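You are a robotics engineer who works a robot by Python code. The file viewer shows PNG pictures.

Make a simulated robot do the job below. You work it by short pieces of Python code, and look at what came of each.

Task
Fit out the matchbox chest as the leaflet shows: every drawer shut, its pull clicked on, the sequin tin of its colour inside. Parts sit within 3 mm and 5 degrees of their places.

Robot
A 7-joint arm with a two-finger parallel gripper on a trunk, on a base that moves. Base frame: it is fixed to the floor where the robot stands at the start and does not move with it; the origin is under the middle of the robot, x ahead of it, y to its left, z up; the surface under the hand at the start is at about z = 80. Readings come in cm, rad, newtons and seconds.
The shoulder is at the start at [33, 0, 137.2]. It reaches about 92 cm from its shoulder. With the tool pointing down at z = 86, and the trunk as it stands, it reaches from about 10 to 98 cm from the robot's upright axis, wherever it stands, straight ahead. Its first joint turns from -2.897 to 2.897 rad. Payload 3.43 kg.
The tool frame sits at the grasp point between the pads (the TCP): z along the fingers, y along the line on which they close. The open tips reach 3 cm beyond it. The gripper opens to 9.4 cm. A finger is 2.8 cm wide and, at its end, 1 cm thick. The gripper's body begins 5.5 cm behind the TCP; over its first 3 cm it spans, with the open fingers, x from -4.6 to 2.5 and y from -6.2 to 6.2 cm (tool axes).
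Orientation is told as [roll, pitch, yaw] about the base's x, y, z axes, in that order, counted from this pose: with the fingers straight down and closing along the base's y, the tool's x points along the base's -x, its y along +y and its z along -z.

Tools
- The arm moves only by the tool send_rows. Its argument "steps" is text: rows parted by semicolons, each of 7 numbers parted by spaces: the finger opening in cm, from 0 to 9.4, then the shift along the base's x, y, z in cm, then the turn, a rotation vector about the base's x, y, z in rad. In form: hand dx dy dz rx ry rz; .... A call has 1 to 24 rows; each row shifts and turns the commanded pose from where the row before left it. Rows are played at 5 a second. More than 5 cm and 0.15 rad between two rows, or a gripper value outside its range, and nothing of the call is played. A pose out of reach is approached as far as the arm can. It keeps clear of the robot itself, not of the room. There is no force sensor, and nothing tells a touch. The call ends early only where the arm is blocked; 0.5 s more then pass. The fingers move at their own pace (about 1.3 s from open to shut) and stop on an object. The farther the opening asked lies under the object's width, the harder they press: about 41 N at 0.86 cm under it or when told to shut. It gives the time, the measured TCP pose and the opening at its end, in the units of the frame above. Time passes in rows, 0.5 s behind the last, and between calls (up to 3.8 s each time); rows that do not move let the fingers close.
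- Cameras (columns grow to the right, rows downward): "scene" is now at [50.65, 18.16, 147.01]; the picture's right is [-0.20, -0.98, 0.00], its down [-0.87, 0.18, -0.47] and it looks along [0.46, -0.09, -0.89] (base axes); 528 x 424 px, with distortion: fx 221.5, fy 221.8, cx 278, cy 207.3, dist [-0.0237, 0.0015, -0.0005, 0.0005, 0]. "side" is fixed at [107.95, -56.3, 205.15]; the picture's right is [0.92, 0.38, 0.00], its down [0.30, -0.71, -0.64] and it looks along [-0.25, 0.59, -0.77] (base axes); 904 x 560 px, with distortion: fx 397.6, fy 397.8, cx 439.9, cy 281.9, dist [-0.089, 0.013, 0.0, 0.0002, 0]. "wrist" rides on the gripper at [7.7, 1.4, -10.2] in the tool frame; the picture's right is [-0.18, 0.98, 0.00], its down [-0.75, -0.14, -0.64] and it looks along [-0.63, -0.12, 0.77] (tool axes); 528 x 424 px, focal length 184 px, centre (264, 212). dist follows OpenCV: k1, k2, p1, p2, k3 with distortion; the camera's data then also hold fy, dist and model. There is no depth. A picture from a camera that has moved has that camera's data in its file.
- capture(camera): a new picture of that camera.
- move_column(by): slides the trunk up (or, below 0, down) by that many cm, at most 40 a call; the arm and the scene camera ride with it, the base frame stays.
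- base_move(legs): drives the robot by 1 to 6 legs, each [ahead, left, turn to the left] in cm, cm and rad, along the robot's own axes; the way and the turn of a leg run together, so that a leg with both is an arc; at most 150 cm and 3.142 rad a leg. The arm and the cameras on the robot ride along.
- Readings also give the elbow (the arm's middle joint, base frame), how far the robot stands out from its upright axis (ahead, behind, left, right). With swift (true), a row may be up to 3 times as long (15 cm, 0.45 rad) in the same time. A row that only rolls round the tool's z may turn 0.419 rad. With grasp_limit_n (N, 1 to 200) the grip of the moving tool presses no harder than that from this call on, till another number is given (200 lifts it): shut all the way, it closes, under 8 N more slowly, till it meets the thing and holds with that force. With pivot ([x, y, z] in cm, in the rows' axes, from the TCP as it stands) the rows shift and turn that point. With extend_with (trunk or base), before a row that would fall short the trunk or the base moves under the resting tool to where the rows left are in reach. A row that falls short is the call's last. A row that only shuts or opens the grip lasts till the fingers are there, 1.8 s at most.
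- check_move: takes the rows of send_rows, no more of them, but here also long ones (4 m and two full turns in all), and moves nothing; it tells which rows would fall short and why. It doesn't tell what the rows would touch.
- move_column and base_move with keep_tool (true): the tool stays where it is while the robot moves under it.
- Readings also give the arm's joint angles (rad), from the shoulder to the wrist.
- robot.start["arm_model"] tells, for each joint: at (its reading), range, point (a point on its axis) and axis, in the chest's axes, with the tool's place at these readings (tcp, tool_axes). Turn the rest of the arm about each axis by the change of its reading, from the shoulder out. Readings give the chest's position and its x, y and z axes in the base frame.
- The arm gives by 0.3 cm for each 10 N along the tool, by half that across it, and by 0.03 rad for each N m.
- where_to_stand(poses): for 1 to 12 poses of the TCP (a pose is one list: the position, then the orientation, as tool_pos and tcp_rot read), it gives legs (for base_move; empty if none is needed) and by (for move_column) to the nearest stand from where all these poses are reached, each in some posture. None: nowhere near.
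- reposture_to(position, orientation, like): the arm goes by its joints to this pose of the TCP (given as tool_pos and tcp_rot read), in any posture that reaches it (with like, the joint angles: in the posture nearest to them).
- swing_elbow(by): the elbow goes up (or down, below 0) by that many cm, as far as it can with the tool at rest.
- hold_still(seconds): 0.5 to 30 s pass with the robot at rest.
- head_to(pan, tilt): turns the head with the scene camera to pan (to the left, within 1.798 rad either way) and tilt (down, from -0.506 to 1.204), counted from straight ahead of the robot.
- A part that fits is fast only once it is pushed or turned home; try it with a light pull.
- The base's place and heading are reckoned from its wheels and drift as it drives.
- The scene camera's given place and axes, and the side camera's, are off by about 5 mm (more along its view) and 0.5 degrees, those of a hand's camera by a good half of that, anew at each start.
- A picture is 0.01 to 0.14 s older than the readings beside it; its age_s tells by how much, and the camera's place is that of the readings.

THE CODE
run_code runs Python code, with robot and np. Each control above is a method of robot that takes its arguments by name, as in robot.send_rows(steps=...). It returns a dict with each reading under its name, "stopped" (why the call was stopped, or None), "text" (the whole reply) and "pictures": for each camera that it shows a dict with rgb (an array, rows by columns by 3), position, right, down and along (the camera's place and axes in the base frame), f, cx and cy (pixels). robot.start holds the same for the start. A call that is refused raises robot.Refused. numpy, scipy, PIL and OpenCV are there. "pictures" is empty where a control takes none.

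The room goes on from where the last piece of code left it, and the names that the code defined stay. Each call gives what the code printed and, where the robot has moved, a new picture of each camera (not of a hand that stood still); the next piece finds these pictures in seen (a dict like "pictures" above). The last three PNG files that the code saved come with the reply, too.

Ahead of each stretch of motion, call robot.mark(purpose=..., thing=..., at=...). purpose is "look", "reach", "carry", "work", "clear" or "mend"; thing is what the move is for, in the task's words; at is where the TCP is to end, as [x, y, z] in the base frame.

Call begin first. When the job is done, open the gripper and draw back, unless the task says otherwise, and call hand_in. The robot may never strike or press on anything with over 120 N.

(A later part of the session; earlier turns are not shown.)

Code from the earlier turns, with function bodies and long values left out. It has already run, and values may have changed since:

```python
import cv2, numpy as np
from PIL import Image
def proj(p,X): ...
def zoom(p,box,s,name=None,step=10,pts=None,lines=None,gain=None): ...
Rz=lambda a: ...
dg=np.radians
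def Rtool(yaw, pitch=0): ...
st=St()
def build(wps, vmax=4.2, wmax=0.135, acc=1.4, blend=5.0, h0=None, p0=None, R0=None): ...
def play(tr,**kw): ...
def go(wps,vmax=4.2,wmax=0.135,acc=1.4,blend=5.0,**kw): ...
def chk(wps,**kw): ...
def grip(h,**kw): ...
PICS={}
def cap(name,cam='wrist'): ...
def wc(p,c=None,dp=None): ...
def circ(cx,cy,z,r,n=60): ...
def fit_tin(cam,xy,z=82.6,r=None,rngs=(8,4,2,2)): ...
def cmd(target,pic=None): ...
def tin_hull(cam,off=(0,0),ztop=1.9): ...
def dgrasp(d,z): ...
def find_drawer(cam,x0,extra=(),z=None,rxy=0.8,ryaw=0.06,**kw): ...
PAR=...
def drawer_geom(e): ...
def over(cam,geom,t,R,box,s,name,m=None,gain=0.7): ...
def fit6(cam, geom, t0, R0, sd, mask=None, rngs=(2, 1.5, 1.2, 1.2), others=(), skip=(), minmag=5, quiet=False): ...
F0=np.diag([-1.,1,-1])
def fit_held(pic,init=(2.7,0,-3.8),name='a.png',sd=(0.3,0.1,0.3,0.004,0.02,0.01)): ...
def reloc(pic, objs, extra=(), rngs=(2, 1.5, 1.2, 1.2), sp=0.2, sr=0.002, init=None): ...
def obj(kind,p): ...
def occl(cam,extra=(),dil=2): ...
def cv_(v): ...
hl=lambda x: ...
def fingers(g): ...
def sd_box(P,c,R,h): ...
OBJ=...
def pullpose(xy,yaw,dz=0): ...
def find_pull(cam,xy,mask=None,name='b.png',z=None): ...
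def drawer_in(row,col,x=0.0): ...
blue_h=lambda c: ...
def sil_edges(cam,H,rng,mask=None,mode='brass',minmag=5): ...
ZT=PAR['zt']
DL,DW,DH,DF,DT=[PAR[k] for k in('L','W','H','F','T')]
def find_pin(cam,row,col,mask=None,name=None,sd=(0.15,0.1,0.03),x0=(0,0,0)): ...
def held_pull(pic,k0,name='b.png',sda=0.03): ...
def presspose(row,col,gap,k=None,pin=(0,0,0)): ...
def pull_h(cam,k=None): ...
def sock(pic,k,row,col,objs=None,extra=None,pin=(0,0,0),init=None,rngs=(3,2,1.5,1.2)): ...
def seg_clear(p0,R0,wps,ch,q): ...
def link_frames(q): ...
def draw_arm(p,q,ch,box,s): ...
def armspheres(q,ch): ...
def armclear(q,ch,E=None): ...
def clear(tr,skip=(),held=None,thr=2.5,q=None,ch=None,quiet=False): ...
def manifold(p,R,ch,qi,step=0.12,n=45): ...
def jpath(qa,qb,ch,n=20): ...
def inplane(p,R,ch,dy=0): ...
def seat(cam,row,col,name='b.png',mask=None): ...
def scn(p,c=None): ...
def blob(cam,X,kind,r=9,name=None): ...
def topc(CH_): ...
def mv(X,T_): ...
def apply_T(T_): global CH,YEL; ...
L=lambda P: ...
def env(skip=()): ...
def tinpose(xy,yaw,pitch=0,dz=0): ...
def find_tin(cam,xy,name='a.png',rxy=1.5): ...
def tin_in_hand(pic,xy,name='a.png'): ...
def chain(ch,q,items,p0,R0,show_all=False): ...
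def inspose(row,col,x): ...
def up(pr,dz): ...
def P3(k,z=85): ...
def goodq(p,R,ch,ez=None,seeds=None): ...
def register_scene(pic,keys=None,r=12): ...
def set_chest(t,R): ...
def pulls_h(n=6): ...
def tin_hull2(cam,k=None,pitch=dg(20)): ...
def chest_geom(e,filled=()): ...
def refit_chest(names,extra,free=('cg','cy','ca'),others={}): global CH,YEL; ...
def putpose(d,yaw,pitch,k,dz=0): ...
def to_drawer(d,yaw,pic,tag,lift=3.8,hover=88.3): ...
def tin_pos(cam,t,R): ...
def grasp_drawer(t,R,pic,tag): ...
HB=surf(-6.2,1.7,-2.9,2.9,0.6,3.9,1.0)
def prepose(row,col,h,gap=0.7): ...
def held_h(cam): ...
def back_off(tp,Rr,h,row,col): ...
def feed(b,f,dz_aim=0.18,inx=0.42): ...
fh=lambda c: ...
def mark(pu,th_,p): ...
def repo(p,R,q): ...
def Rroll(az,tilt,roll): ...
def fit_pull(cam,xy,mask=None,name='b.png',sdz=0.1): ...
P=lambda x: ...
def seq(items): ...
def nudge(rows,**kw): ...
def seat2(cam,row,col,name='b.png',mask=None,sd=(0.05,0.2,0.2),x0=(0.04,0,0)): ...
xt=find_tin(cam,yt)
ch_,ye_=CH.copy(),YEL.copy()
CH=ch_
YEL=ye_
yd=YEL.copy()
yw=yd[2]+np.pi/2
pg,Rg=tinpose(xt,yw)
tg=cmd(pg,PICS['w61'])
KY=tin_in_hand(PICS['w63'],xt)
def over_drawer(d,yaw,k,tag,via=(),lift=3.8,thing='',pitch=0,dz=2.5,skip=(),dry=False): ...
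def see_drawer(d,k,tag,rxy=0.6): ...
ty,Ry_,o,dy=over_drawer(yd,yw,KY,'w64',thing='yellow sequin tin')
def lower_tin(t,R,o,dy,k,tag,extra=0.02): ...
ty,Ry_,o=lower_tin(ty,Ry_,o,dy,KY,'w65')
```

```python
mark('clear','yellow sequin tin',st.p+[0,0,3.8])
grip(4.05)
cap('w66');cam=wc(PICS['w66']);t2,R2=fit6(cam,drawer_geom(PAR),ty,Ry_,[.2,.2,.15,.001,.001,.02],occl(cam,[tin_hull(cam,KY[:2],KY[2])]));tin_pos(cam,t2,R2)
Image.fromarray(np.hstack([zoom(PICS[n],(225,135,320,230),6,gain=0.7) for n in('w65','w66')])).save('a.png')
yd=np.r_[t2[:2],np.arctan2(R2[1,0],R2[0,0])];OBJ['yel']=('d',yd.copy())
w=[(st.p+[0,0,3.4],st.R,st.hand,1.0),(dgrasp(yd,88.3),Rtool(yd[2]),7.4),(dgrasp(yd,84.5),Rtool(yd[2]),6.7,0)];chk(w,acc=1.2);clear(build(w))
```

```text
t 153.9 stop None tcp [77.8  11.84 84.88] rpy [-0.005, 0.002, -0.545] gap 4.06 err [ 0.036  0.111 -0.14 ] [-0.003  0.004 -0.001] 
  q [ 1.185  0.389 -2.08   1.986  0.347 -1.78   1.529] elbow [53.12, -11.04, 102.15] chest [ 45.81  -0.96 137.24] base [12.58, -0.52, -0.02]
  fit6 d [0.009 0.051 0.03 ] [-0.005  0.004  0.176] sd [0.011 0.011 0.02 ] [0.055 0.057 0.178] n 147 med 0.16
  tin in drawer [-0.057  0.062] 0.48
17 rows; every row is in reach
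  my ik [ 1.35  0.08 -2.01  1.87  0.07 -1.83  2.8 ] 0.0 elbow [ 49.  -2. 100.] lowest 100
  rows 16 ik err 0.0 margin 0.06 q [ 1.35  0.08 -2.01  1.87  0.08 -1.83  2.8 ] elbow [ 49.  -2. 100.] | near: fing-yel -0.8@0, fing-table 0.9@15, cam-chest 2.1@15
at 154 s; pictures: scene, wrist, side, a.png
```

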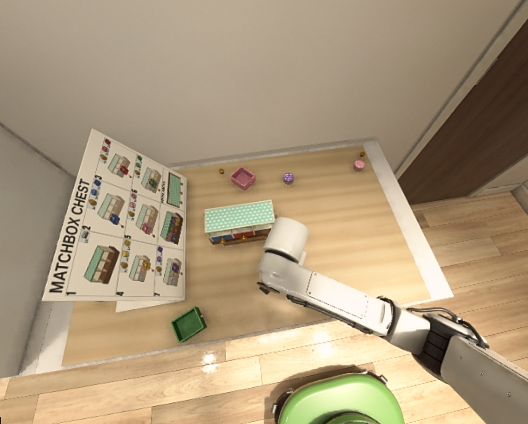

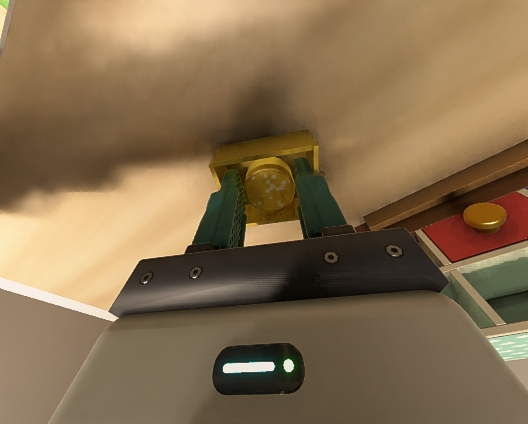

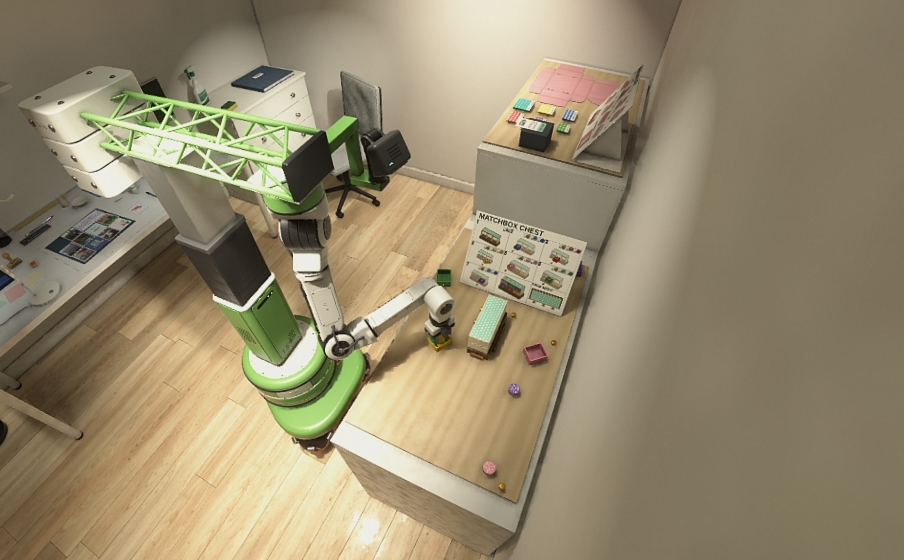

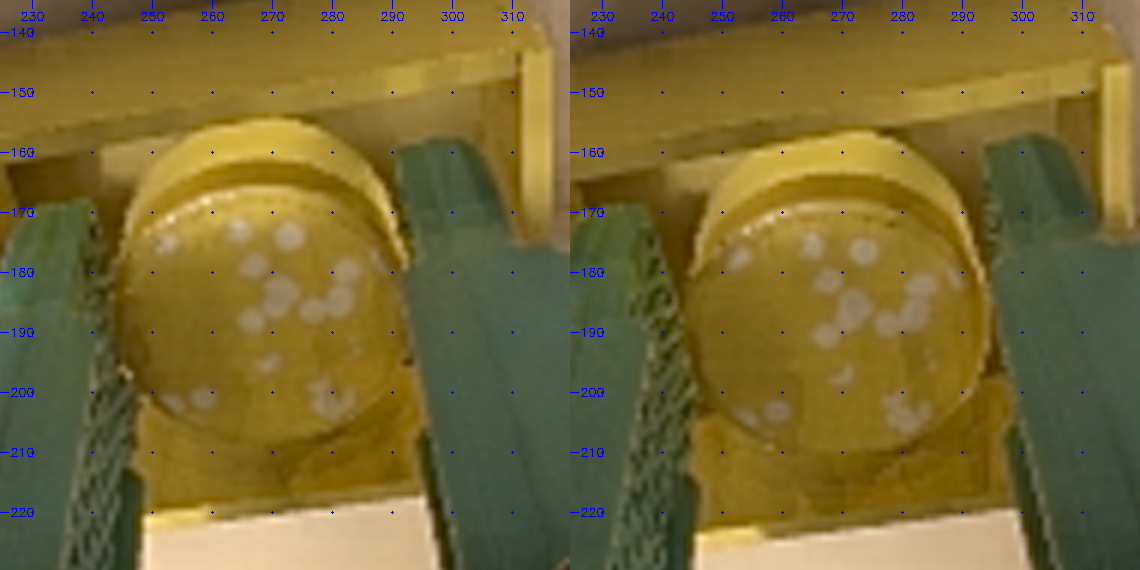

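```python
mark('reach','yellow drawer',dgrasp(yd,84.5))
ty,Ry_=to_drawer(yd,yd[2],PICS['w66'],'w67',lift=3.4,hover=88.2)
print(ty,np.degrees(np.arctan2(Ry_[1,0],Ry_[0,0])))
```

```text
t 157.8 stop None tcp [79.02 13.86 88.02] rpy [0.001, 0.006, -2.116] gap 7.67 err [-0.059  0.027 -0.18 ] [ 0.005 -0.004  0.   ] 
  q [ 1.33  -0.019 -1.929  1.936 -0.017 -1.939  2.69 ] elbow [48.36, 1.56, 100.06] chest [ 45.81  -0.95 137.24] base [12.58, -0.52, -0.02]
fit [77.63  11.768 -2.117 80.64   6.773  5.769  2.969] n 224 med 0.17 p80 0.36
  yaw deg -121.31
  fit6 d [ 0.039 -0.013 -0.082] [-0.     0.012 -0.065] sd [0.014 0.007 0.022] [0.057 0.055 0.163] n 270 med 0.13
  tin in drawer [-0.084  0.206] 0.15
[77.599 11.741 80.558] -121.37092131808568
at 158 s; pictures: scene, wrist, side, a.png
```

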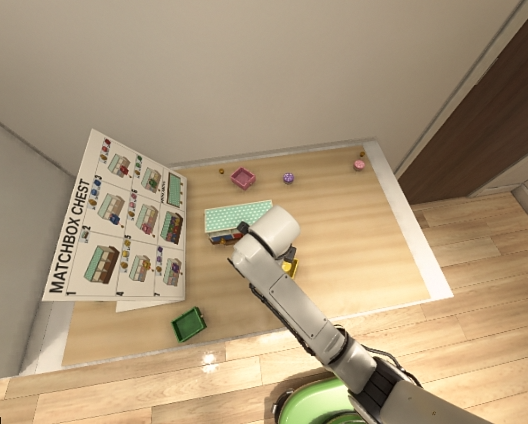

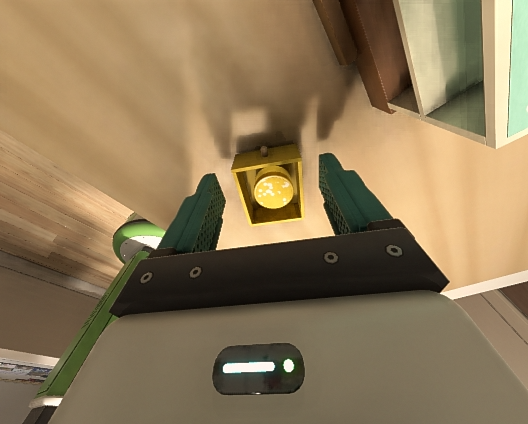

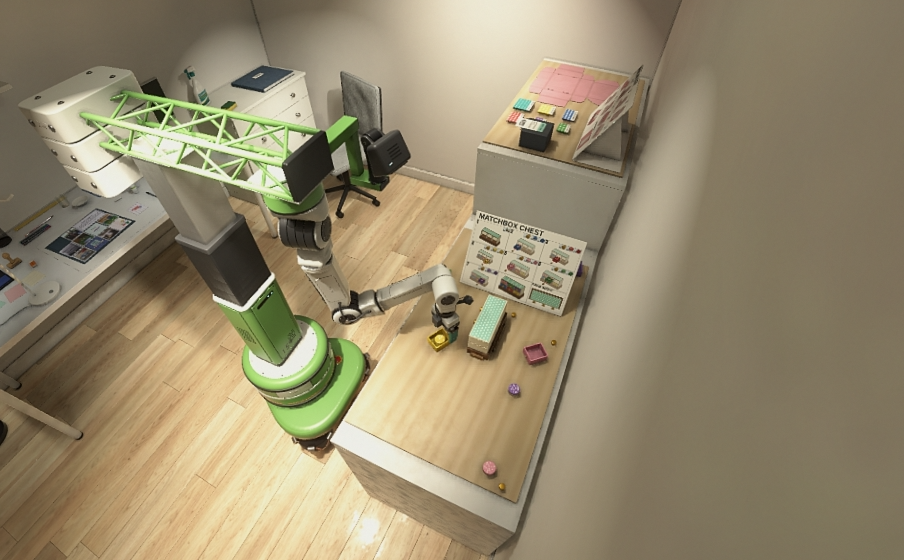

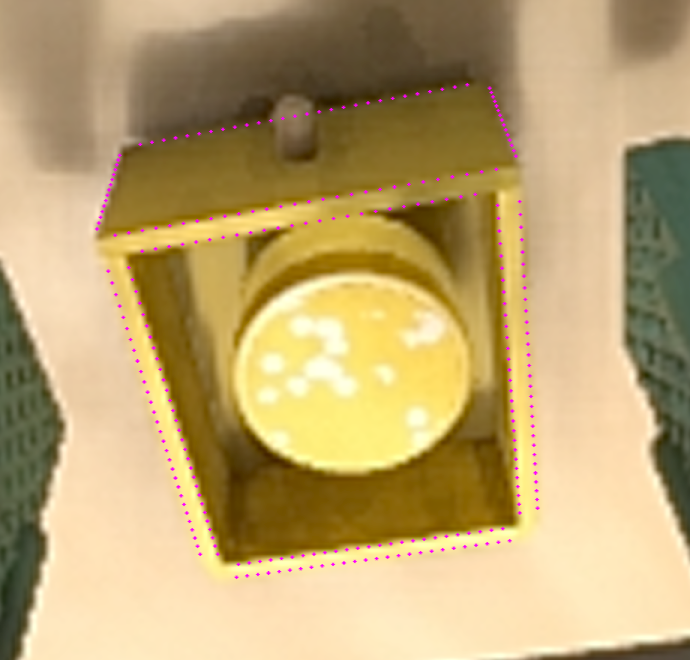

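```python
def tin_hs(cam,t,R,hs=(2.35,2.45,2.55,2.65),name=None):
    ims=[]
    for h in hs:
        c=t+R@[0,0.1,h];x,md=fit_tin(cam,c[:2],z=c[2],r=1.86,rngs=(3,1.5,1.2));o=R.T@(np.r_[x[:2],c[2]]-t)
        x2,md2=fit_tin(cam,x[:2],z=c[2],r=None,rngs=(1.2,1.2));print('  h',h,o[:2],round(md,2),'free r',round(x2[2],3),round(md2,2))
    uv=proj(cam,circ(x[0],x[1],c[2],1.86)[0]);cc=uv.mean(0);return zoom(cam,(cc[0]-32,cc[1]-36,cc[0]+32,cc[1]+30),8,None,step=0,pts=uv,gain=0.9)
a1=tin_hs(wc(PICS['w66']),t2,R2);print();a2=tin_hs(wc(PICS['w67']),ty,Ry_)
Image.fromarray(np.hstack([a1[:520,:505],a2[:520,:505]])).save('a.png')
```

```text
h 2.35 [-0.087  0.187] 0.45 free r 1.898 0.45
  h 2.45 [-0.061  0.129] 0.43 free r 1.903 0.26
  h 2.55 [-0.043  0.097] 0.27 free r 1.886 0.22
  h 2.65 [-0.048  0.02 ] 0.25 free r 1.874 0.22

  h 2.35 [0.078 0.19 ] 0.09 free r 1.857 0.1
  h 2.45 [-0.002  0.196] 0.1 free r 1.845 0.1
  h 2.55 [-0.083  0.206] 0.15 free r 1.832 0.1
  h 2.65 [-0.166  0.214] 0.19 free r 1.819 0.11
at 158 s; pictures: a.png
```

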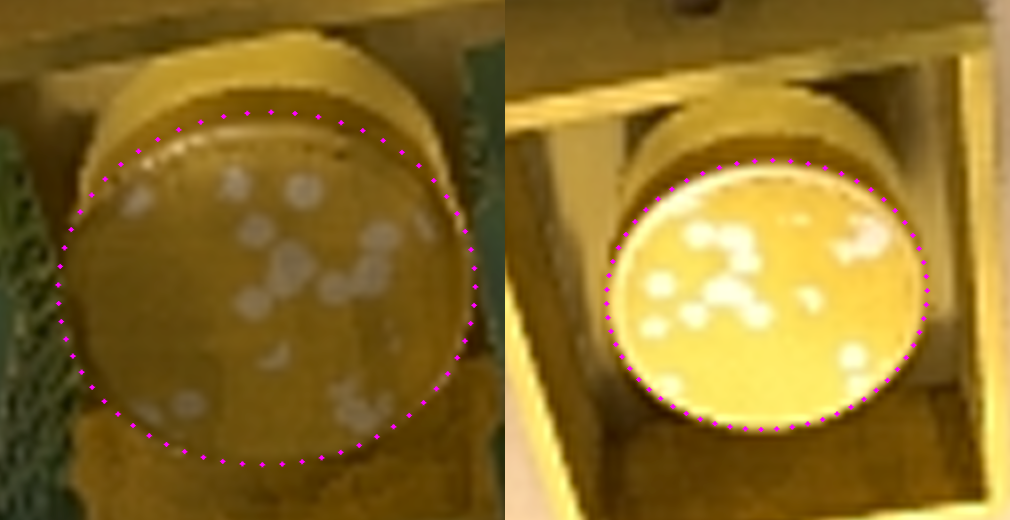

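```python
HT=2.43
def tin_pos(cam,t,R):
    c=t+R@[0,0,HT];x,md=fit_tin(cam,c[:2],z=c[2],r=1.86,rngs=(4,2,1.5));o=R.T@(np.r_[x[:2],c[2]]-t);print('  tin in drawer',o[:2],round(md,2));return o
def tin_in_hand(pic,xy,name='a.png',zt=None):
    z=(ZT-0.04 if zt is None else zt)+HT-0.3;cam=wc(pic);x,md=fit_tin(cam,xy,z=z,r=1.86,rngs=(3,2,1.5));k=cam['tR'].T@(np.r_[x[:2],z]-cam['tp']);print('  tin top in tool',k,md)
    if name: uv=proj(cam,circ(x[0],x[1],z,1.86)[0]);zoom(cam,(215,135,325,230),6,name,step=0,pts=uv,gain=0.7)
    return k
tin_in_hand(PICS['w63'],xt,name=None)
hy=grasp_drawer(ty,Ry_,PICS['w67'],'w68');OBJ.pop('yel')
cam=wc(PICS['w68']);Ru=cam['tR']@F0;tin_pos(cam,cam['tp']+Ru@hy[0],Ru@hy[1])
pp,Rp=prepose(0,2,hy[0]);print(pp,st.p)
w=[(st.p+[-0.3,0,2.6],st.R,0,1.5),(np.r_[pp[:2]+[-2.0,-0.5],pp[2]],Rtool(dg(-35)),0,6),(pp,Rp,0)]
tr=build(w,acc=1.0);clear(tr,held=HB,thr=4);chk(w,acc=1.0)
```

```text
tin top in tool [-0.061 -0.054  1.9  ] 0.3557340489728703
t 159.3 stop None tcp [78.9  13.85 84.5 ] rpy [0.001, 0.001, -2.118] gap 6.67 err [-0.063  0.03  -0.134] [ 0.    -0.001  0.001] 
  q [ 1.356  0.075 -2.028  1.869  0.07  -1.834  2.793] elbow [49.31, -1.5, 100.09] chest [ 45.81  -0.96 137.23] base [12.58, -0.52, -0.02]
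  fit6 d [-0.019 -0.003  0.039] [ 0.036  0.103 -0.033] sd [0.017 0.011 0.024] [0.211 0.237 0.187] n 193 med 0.14
  held [ 2.481 -0.003 -3.811] [ 0.036  0.103 -0.033] back bottom [ 5.868 -0.005 -3.817] front bottom [-0.905 -0.001 -3.805]
t 160.5 stop None tcp [78.94 13.85 84.48] rpy [0.0, 0.0, -2.119] gap 5.75 err [-0.023  0.03  -0.154] [ 0.  0. -0.] 
  q [ 1.354  0.072 -2.025  1.868  0.066 -1.834  2.789] elbow [48.82, -1.33, 99.97] chest [ 45.81  -0.96 137.23] base [12.58, -0.52, -0.02]
  fit6 d [ 0.05  -0.029 -0.042] [-0.009  0.059 -0.054] sd [0.021 0.012 0.029] [0.216 0.244 0.228] n 146 med 0.13
  held [ 2.631 -0.029 -3.853] [-0.009  0.059 -0.054] back bottom [ 6.017 -0.032 -3.856] front bottom [-0.756 -0.026 -3.849]
  tin in drawer [-0.037  0.2  ] 0.06
[81.875 15.74  87.566] [78.963 13.82  84.634]
  rows 21 ik err 0.0 margin 0.09 q [ 0.7   0.86 -1.99  1.97  0.76 -1.54  1.49] elbow [ 69. -16. 112.] | near: held-plinth 0.1@16, held-chest 0.5@20, held-table 0.8@0, fing-table 1.7@0, body-chest 2.3@11, cam-chest 3.0@0
21 rows; every row is in reach
  my ik [ 0.7   0.86 -1.99  1.97  0.76 -1.54  1.49] 0.0 elbow [ 69. -16. 112.] lowest 100
at 161 s; pictures: scene, wrist, side, b.png
```

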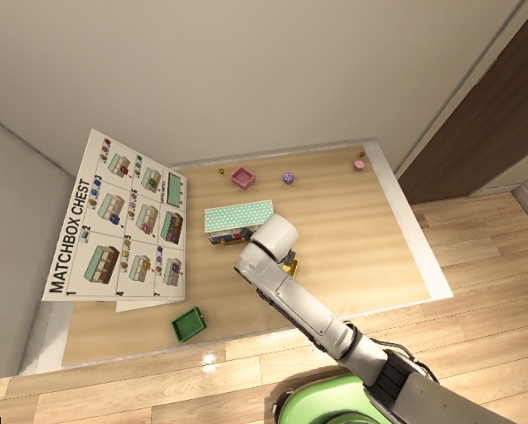

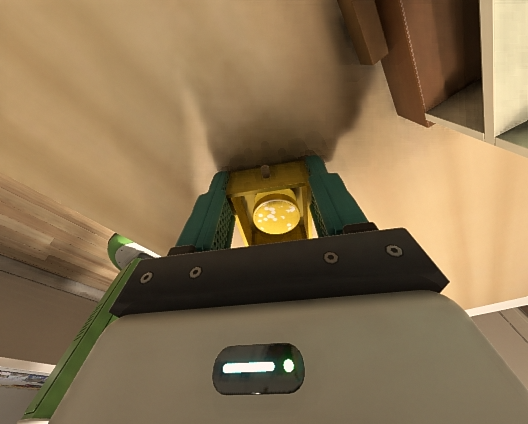

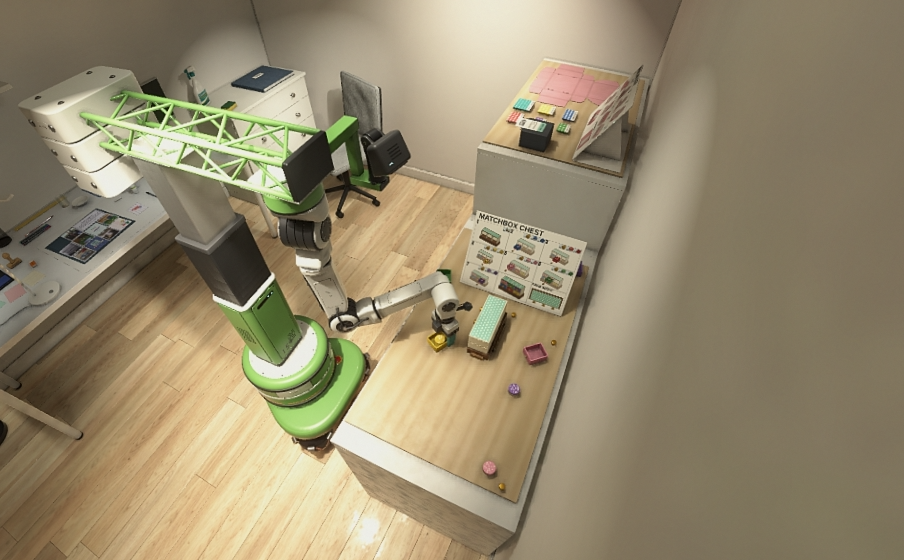

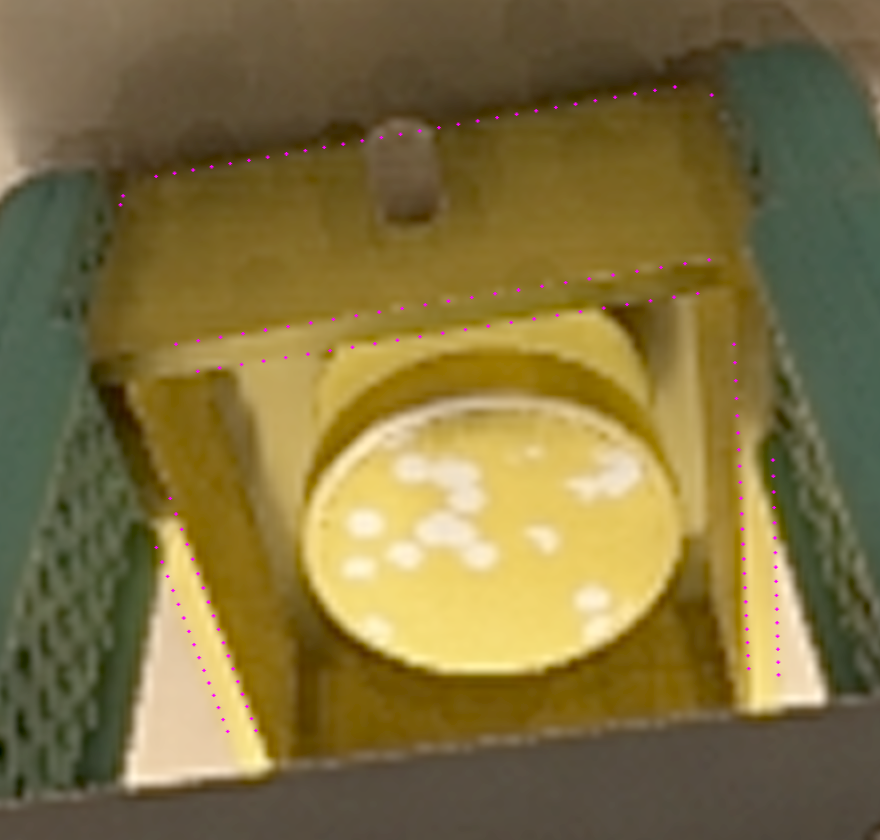

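```python
w=[(st.p+[-0.4,0,3.0],st.R,0,1.5),(pp+[-3.0,-0.3,0.4],Rtool(dg(-18)),0,4),(pp,Rp,0)]
tr=build(w,acc=1.0);clear(tr,held=HB,thr=4)
mark('carry','yellow drawer',inspose(0,2,-1.75)[0])
play(tr)
cap('w69');hy=fit_held(PICS['w69'],hy[0],name='b.png')
def look_in(tag,h,row,col,n,objs=None,init=None,rngs=(2.5,1.5,1.2,1.2)):
    tp,Rr=reloc(PICS[tag],objs or [obj('c',CH)],lambda c:held_h(c)+pulls_h(n),init=init,rngs=rngs)
    cam=wc(PICS[tag]);over(cam,chest_geom(PAR),np.r_[CH[:2],ZT],Rz(CH[2]),(130,150,480,300),3,'a.png',occl(cam,held_h(cam)))
    return back_off(tp,Rr,h,row,col)
b,f=look_in('w69',hy,0,2,2)
```

```text
rows 21 ik err 0.0 margin 0.08 q [ 0.69  0.86 -1.99  1.97  0.76 -1.54  1.5 ] elbow [ 69. -16. 112.] | near: held-plinth 0.1@20, held-chest 0.5@20, held-table 0.8@0, fing-table 1.7@0, body-chest 2.9@20, cam-chest 3.0@0
t 165.1 stop None tcp [81.94 15.81 87.43] rpy [0.0, -0.001, -0.049] gap 5.75 err [ 0.065  0.07  -0.136] [-0.    -0.001 -0.   ] 
  q [ 1.637 -0.216 -2.101  1.777 -0.197 -1.883  0.445] elbow [49.58, 8.36, 101.39] chest [ 45.82  -0.95 137.21] base [12.58, -0.52, -0.02]
  fit6 d [-0.002  0.001  0.007] [-0.002 -0.137 -0.06 ] sd [0.021 0.012 0.028] [0.216 0.243 0.228] n 149 med 0.13
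  held [ 2.629 -0.029 -3.845] [-0.002 -0.137 -0.06 ] back bottom [ 6.016 -0.032 -3.837] front bottom [-0.757 -0.025 -3.853]
  reloc [-0.011 -0.077 -0.025] [-0.051  0.006 -0.005] sd [0.031 0.029 0.027] [(280, 0.18)]
  tcp in chest [-6.726 -6.274  6.716] rpy [-0.016 -0.015  0.019]
  back [-0.709 -0.01  -0.003] front [-7.482 -0.005 -0.021]
at 165 s; pictures: scene, wrist, side, b.png, a.png
```

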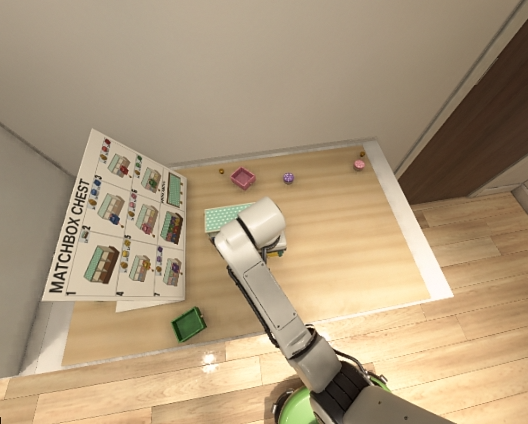

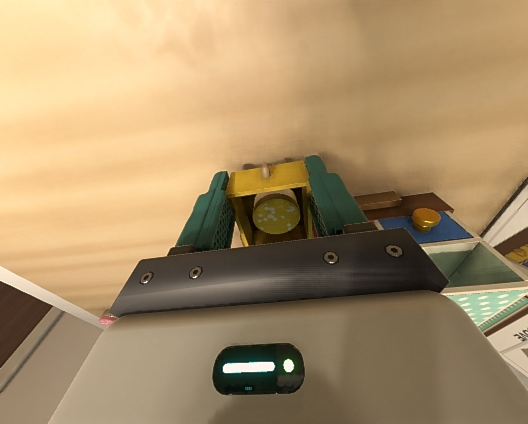

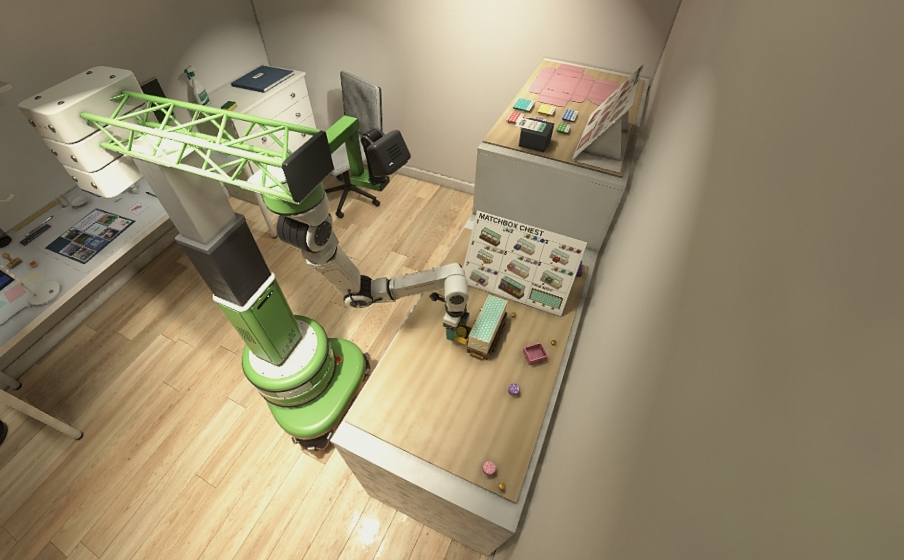

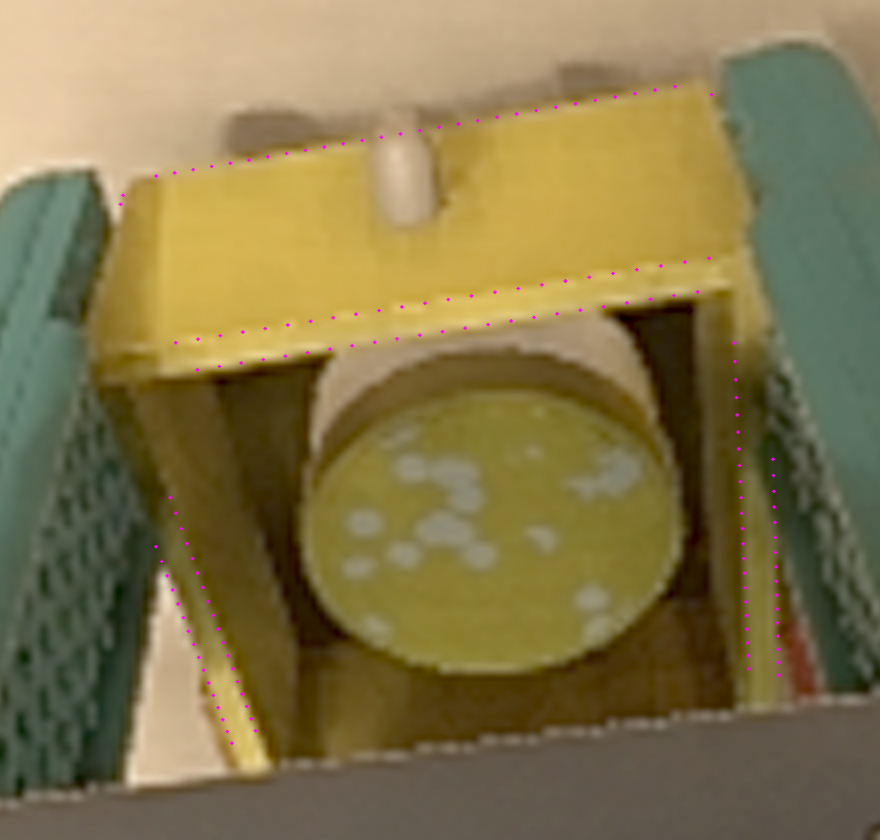

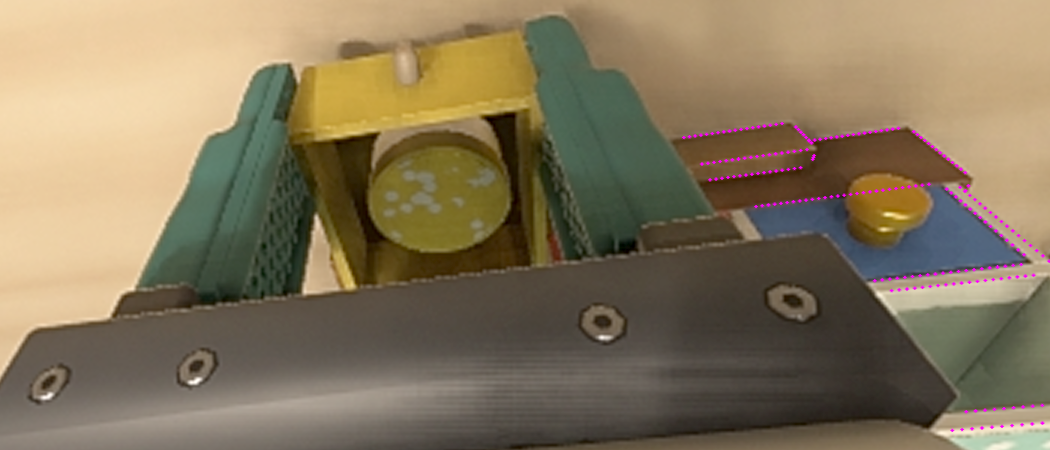

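```python
feed(b,f)
cap('w70');h2=fit_held(PICS['w70'],hy[0],name=None);b,f=look_in('w70',h2,0,2,2,init=PICS['w69']['dp'])
```

```text
dy 0.006 dz 0.183 yaw 0.04
t 166.4 stop None tcp [83.01 15.8  87.69] rpy [-0.002, 0.0, -0.052] gap 5.75 err [ 0.007  0.109 -0.059] [-0.002  0.    -0.004] 
  q [ 1.682 -0.276 -2.091  1.738 -0.251 -1.869  0.382] elbow [50.39, 10.21, 101.98] chest [ 45.81  -0.96 137.22] base [12.58, -0.53, -0.02]
  fit6 d [ 0.    -0.003 -0.002] [-0.02  -0.124 -0.102] sd [0.021 0.012 0.028] [0.216 0.244 0.229] n 148 med 0.14
  held [ 2.629 -0.031 -3.847] [-0.02  -0.124 -0.102] back bottom [ 6.016 -0.037 -3.84 ] front bottom [-0.757 -0.025 -3.854]
  reloc [ 0.008 -0.054 -0.03 ] [-0.036  0.048  0.057] sd [0.028 0.024 0.026] [(306, 0.21)]
  tcp in chest [-5.669 -6.225  6.966] rpy [-0.141  0.055 -0.116]
  back [0.343 0.012 0.237] front [-6.43   0.037  0.229]
at 166 s; pictures: scene, wrist, side, a.png
```

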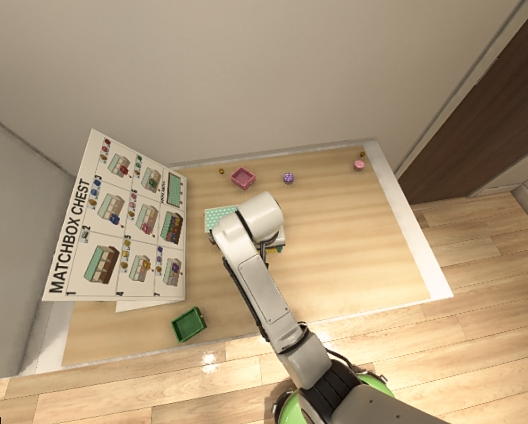

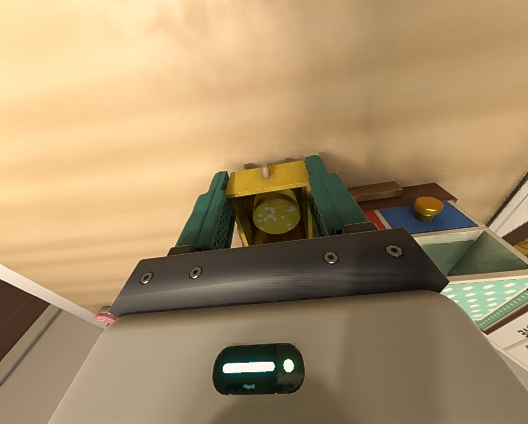

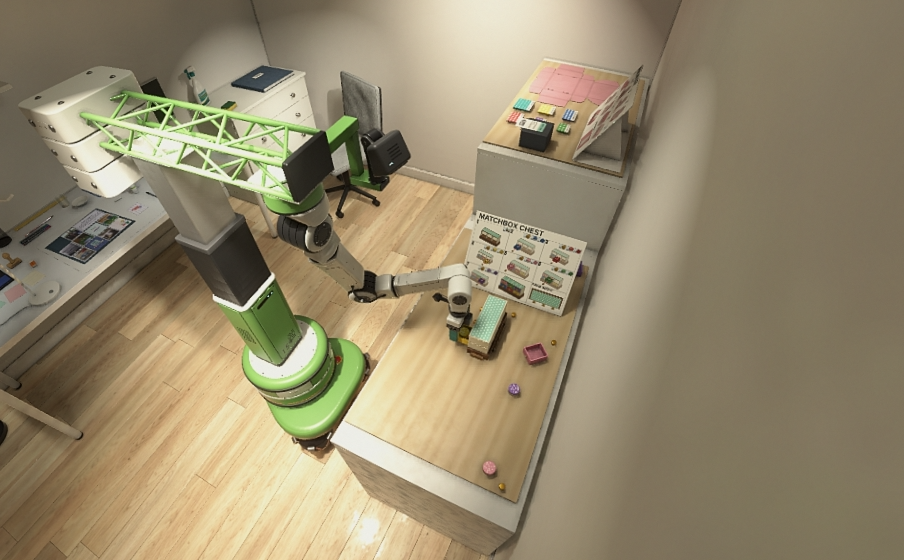

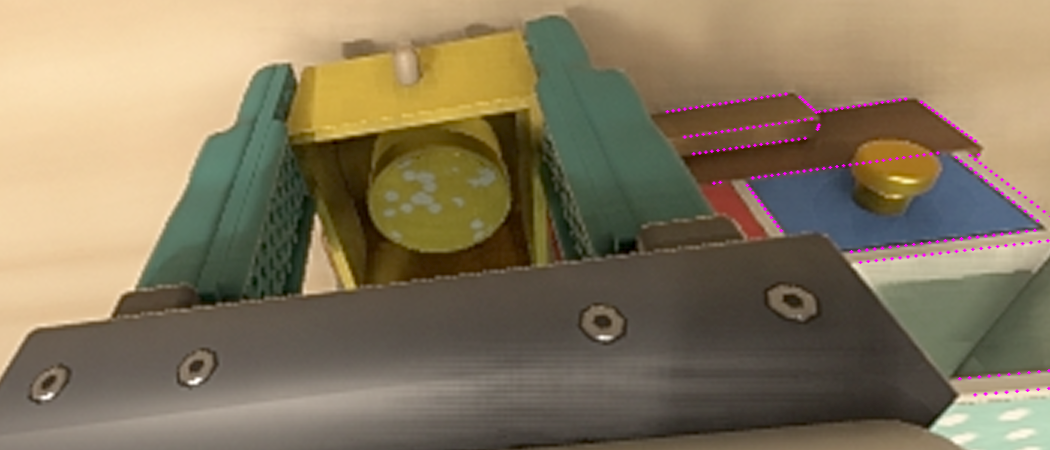

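```python
def slide(b,f,h,ybias=0.0):
    L=-1.77-(f[0]-(h[0][0]-DL/2));d=[L,ybias-(b[1]+f[1])/2,0.15-(b[2]+f[2])/2];print('  slide',np.round(d,2))
    go([(st.p+cv_(d),st.R,0)],vmax=0.8,acc=0.5)
slide(b,f,h2,-0.02)
cap('w71');h3=fit_held(PICS['w71'],hy[0],name='b.png');b,f=look_in('w71',h3,0,2,2,init=PICS['w70']['dp'])
```

```text
slide [ 3.9  -0.04 -0.08]
t 168.1 stop None tcp [86.85 15.68 87.52] rpy [-0.002, -0.002, -0.048] gap 5.75 err [-0.05   0.223 -0.146] [-0.002 -0.002 -0.   ] 
  q [ 1.84  -0.428 -2.091  1.588 -0.379 -1.794  0.237] elbow [53.38, 14.64, 104.02] chest [ 45.81  -0.96 137.2 ] base [12.58, -0.52, -0.02]
  fit6 d [-0.028  0.039  0.04 ] [ 0.025 -0.024  0.324] sd [0.025 0.014 0.044] [0.22  0.267 0.258] n 131 med 0.29
  held [ 2.601  0.01  -3.805] [ 0.025 -0.024  0.324] back bottom [ 5.987  0.03  -3.804] front bottom [-0.785 -0.009 -3.807]
  reloc [ 0.004 -0.049  0.028] [ 0.008  0.045 -0.022] sd [0.019 0.014 0.021] [(366, 0.23)]
  tcp in chest [-1.817 -6.231  6.85 ] rpy [-0.123  0.119 -0.052]
  back [4.162 0.08  0.15 ] front [-2.611  0.048  0.162]
at 168 s; pictures: scene, wrist, side, b.png, a.png
```

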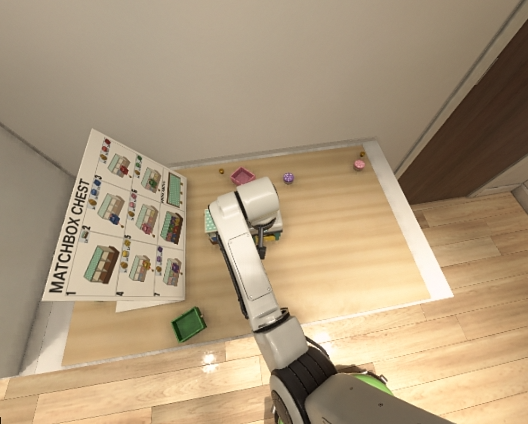

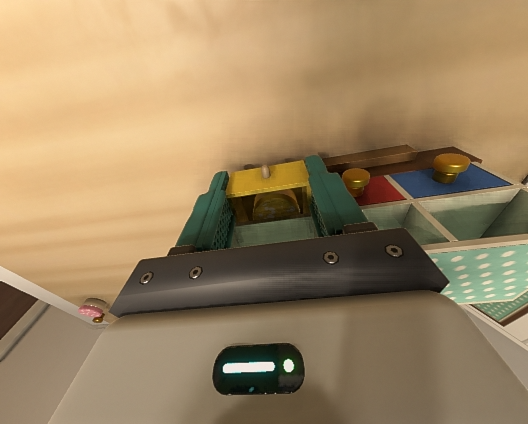

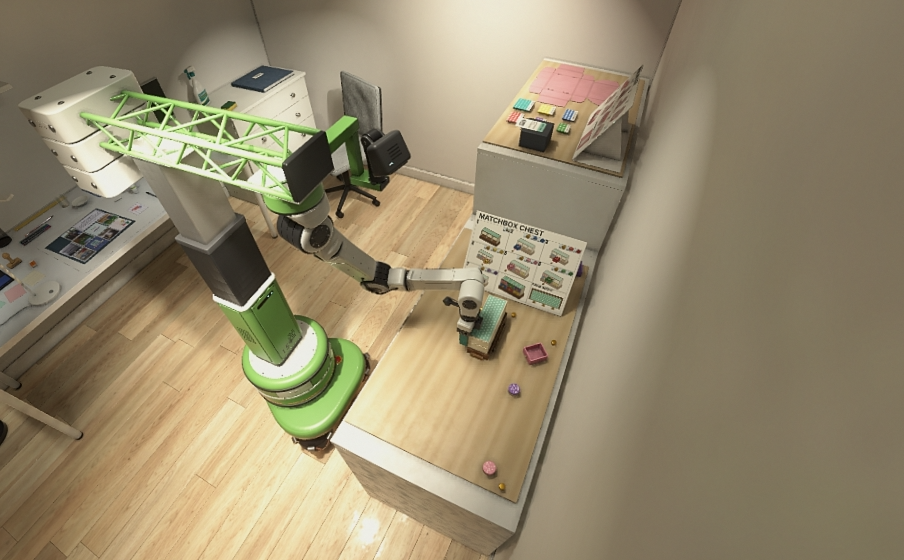

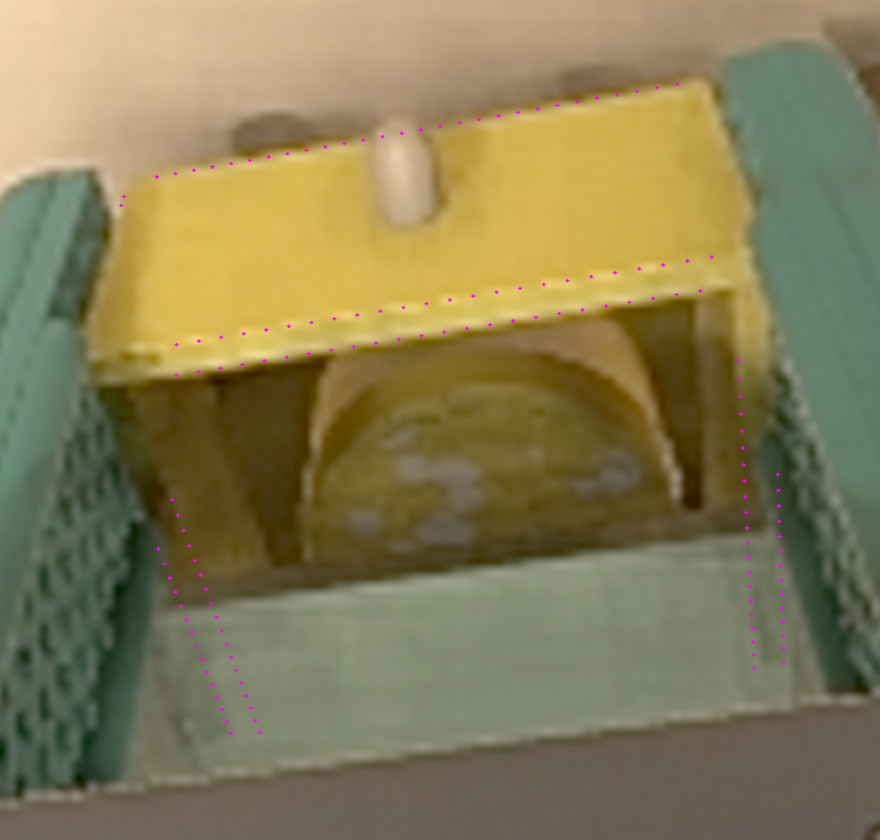

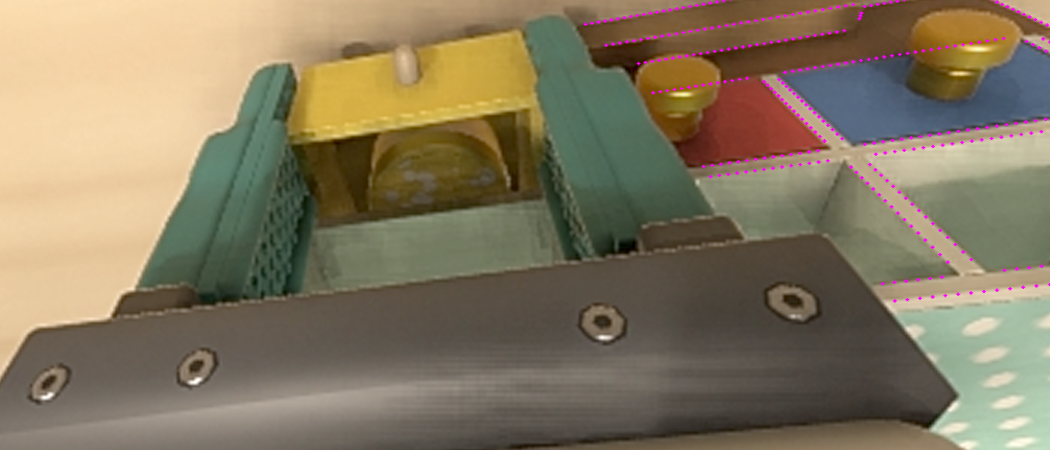

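```python
def push_shut(b,f,h,thing,dy=0.0,xe=-1.56):
    x0=f[0]-(h[0][0]-DL/2);bk=-(DL/2-h[0][0]+1.55+0.3);e=xe-x0;dz=-max(0,(b[2]+f[2])/2-0.04)
    mark('work',thing,st.p+cv_([e,dy,dz]))
    rows=[(0,0,dy,dz),(6.5,0,dy,dz)]+[(6.5,bk*s,dy,dz) for s in(0.18,0.55,0.87,1)]+[(2.6,bk,dy,dz)]+[(2.6,bk+(e-bk)*s,dy,dz) for s in(0.1,0.3,0.52,0.72,0.88,0.96,1)]
    nudge(rows)
def check_shut(tag,row,col,n,init=None):
    cap(tag);tp,Rr=reloc(PICS[tag],[obj('c',CH)],lambda c:pulls_h(n),init=init)
    cam=wc(PICS[tag]);t,R_=fit6(cam,drawer_geom(PAR),*drawer_in(row,col,-0.05),[.3,.05,.02,.001,.001,.003],others=[(chest_geom(PAR)[1],np.r_[CH[:2],ZT],Rz(CH[2]))],rngs=(2.5,1.5,1.2))
    print('  drawer off',Rz(CH[2]).T@(t-drawer_in(row,col)[0]));over(cam,drawer_geom(PAR),t,R_,(190,140,370,260),5,'a.png')
    return find_pin(cam,row,col,occl(cam,dil=1),name='b.png')
push_shut(b,f,h3,'yellow drawer',dy=-0.08)
pinY=check_shut('w72',0,2,2,PICS['w71']['dp'])
```

```text
t 173.3 stop None tcp [86.89 15.61 87.36] rpy [-0.002, 0.0, -0.052] gap 2.61 err [-0.271  0.246 -0.191] [-0.002  0.    -0.004] 
  q [ 1.843 -0.44  -2.075  1.574 -0.393 -1.784  0.223] elbow [53.52, 14.66, 104.4] chest [ 45.78  -0.95 137.21] base [12.57, -0.52, -0.02]
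  reloc [ 0.084 -0.127 -0.036] [-0.046 -0.044  0.049] sd [0.015 0.012 0.017] [(486, 0.23)]
  tcp in chest [-1.638 -6.308  6.64 ] rpy [-0.1    0.17  -0.117]
  fit6 d [ 0.013 -0.     0.   ] [ 0.     0.    -0.002] sd [0.029 0.05  0.02 ] [0.057 0.057 0.171] n 12 med 0.21
  drawer off [-0.037 -0.     0.   ]
  pin offset [-0.073  0.021 -0.005] n 42 med 0.2
at 173 s; pictures: scene, wrist, side, a.png, b.png
```

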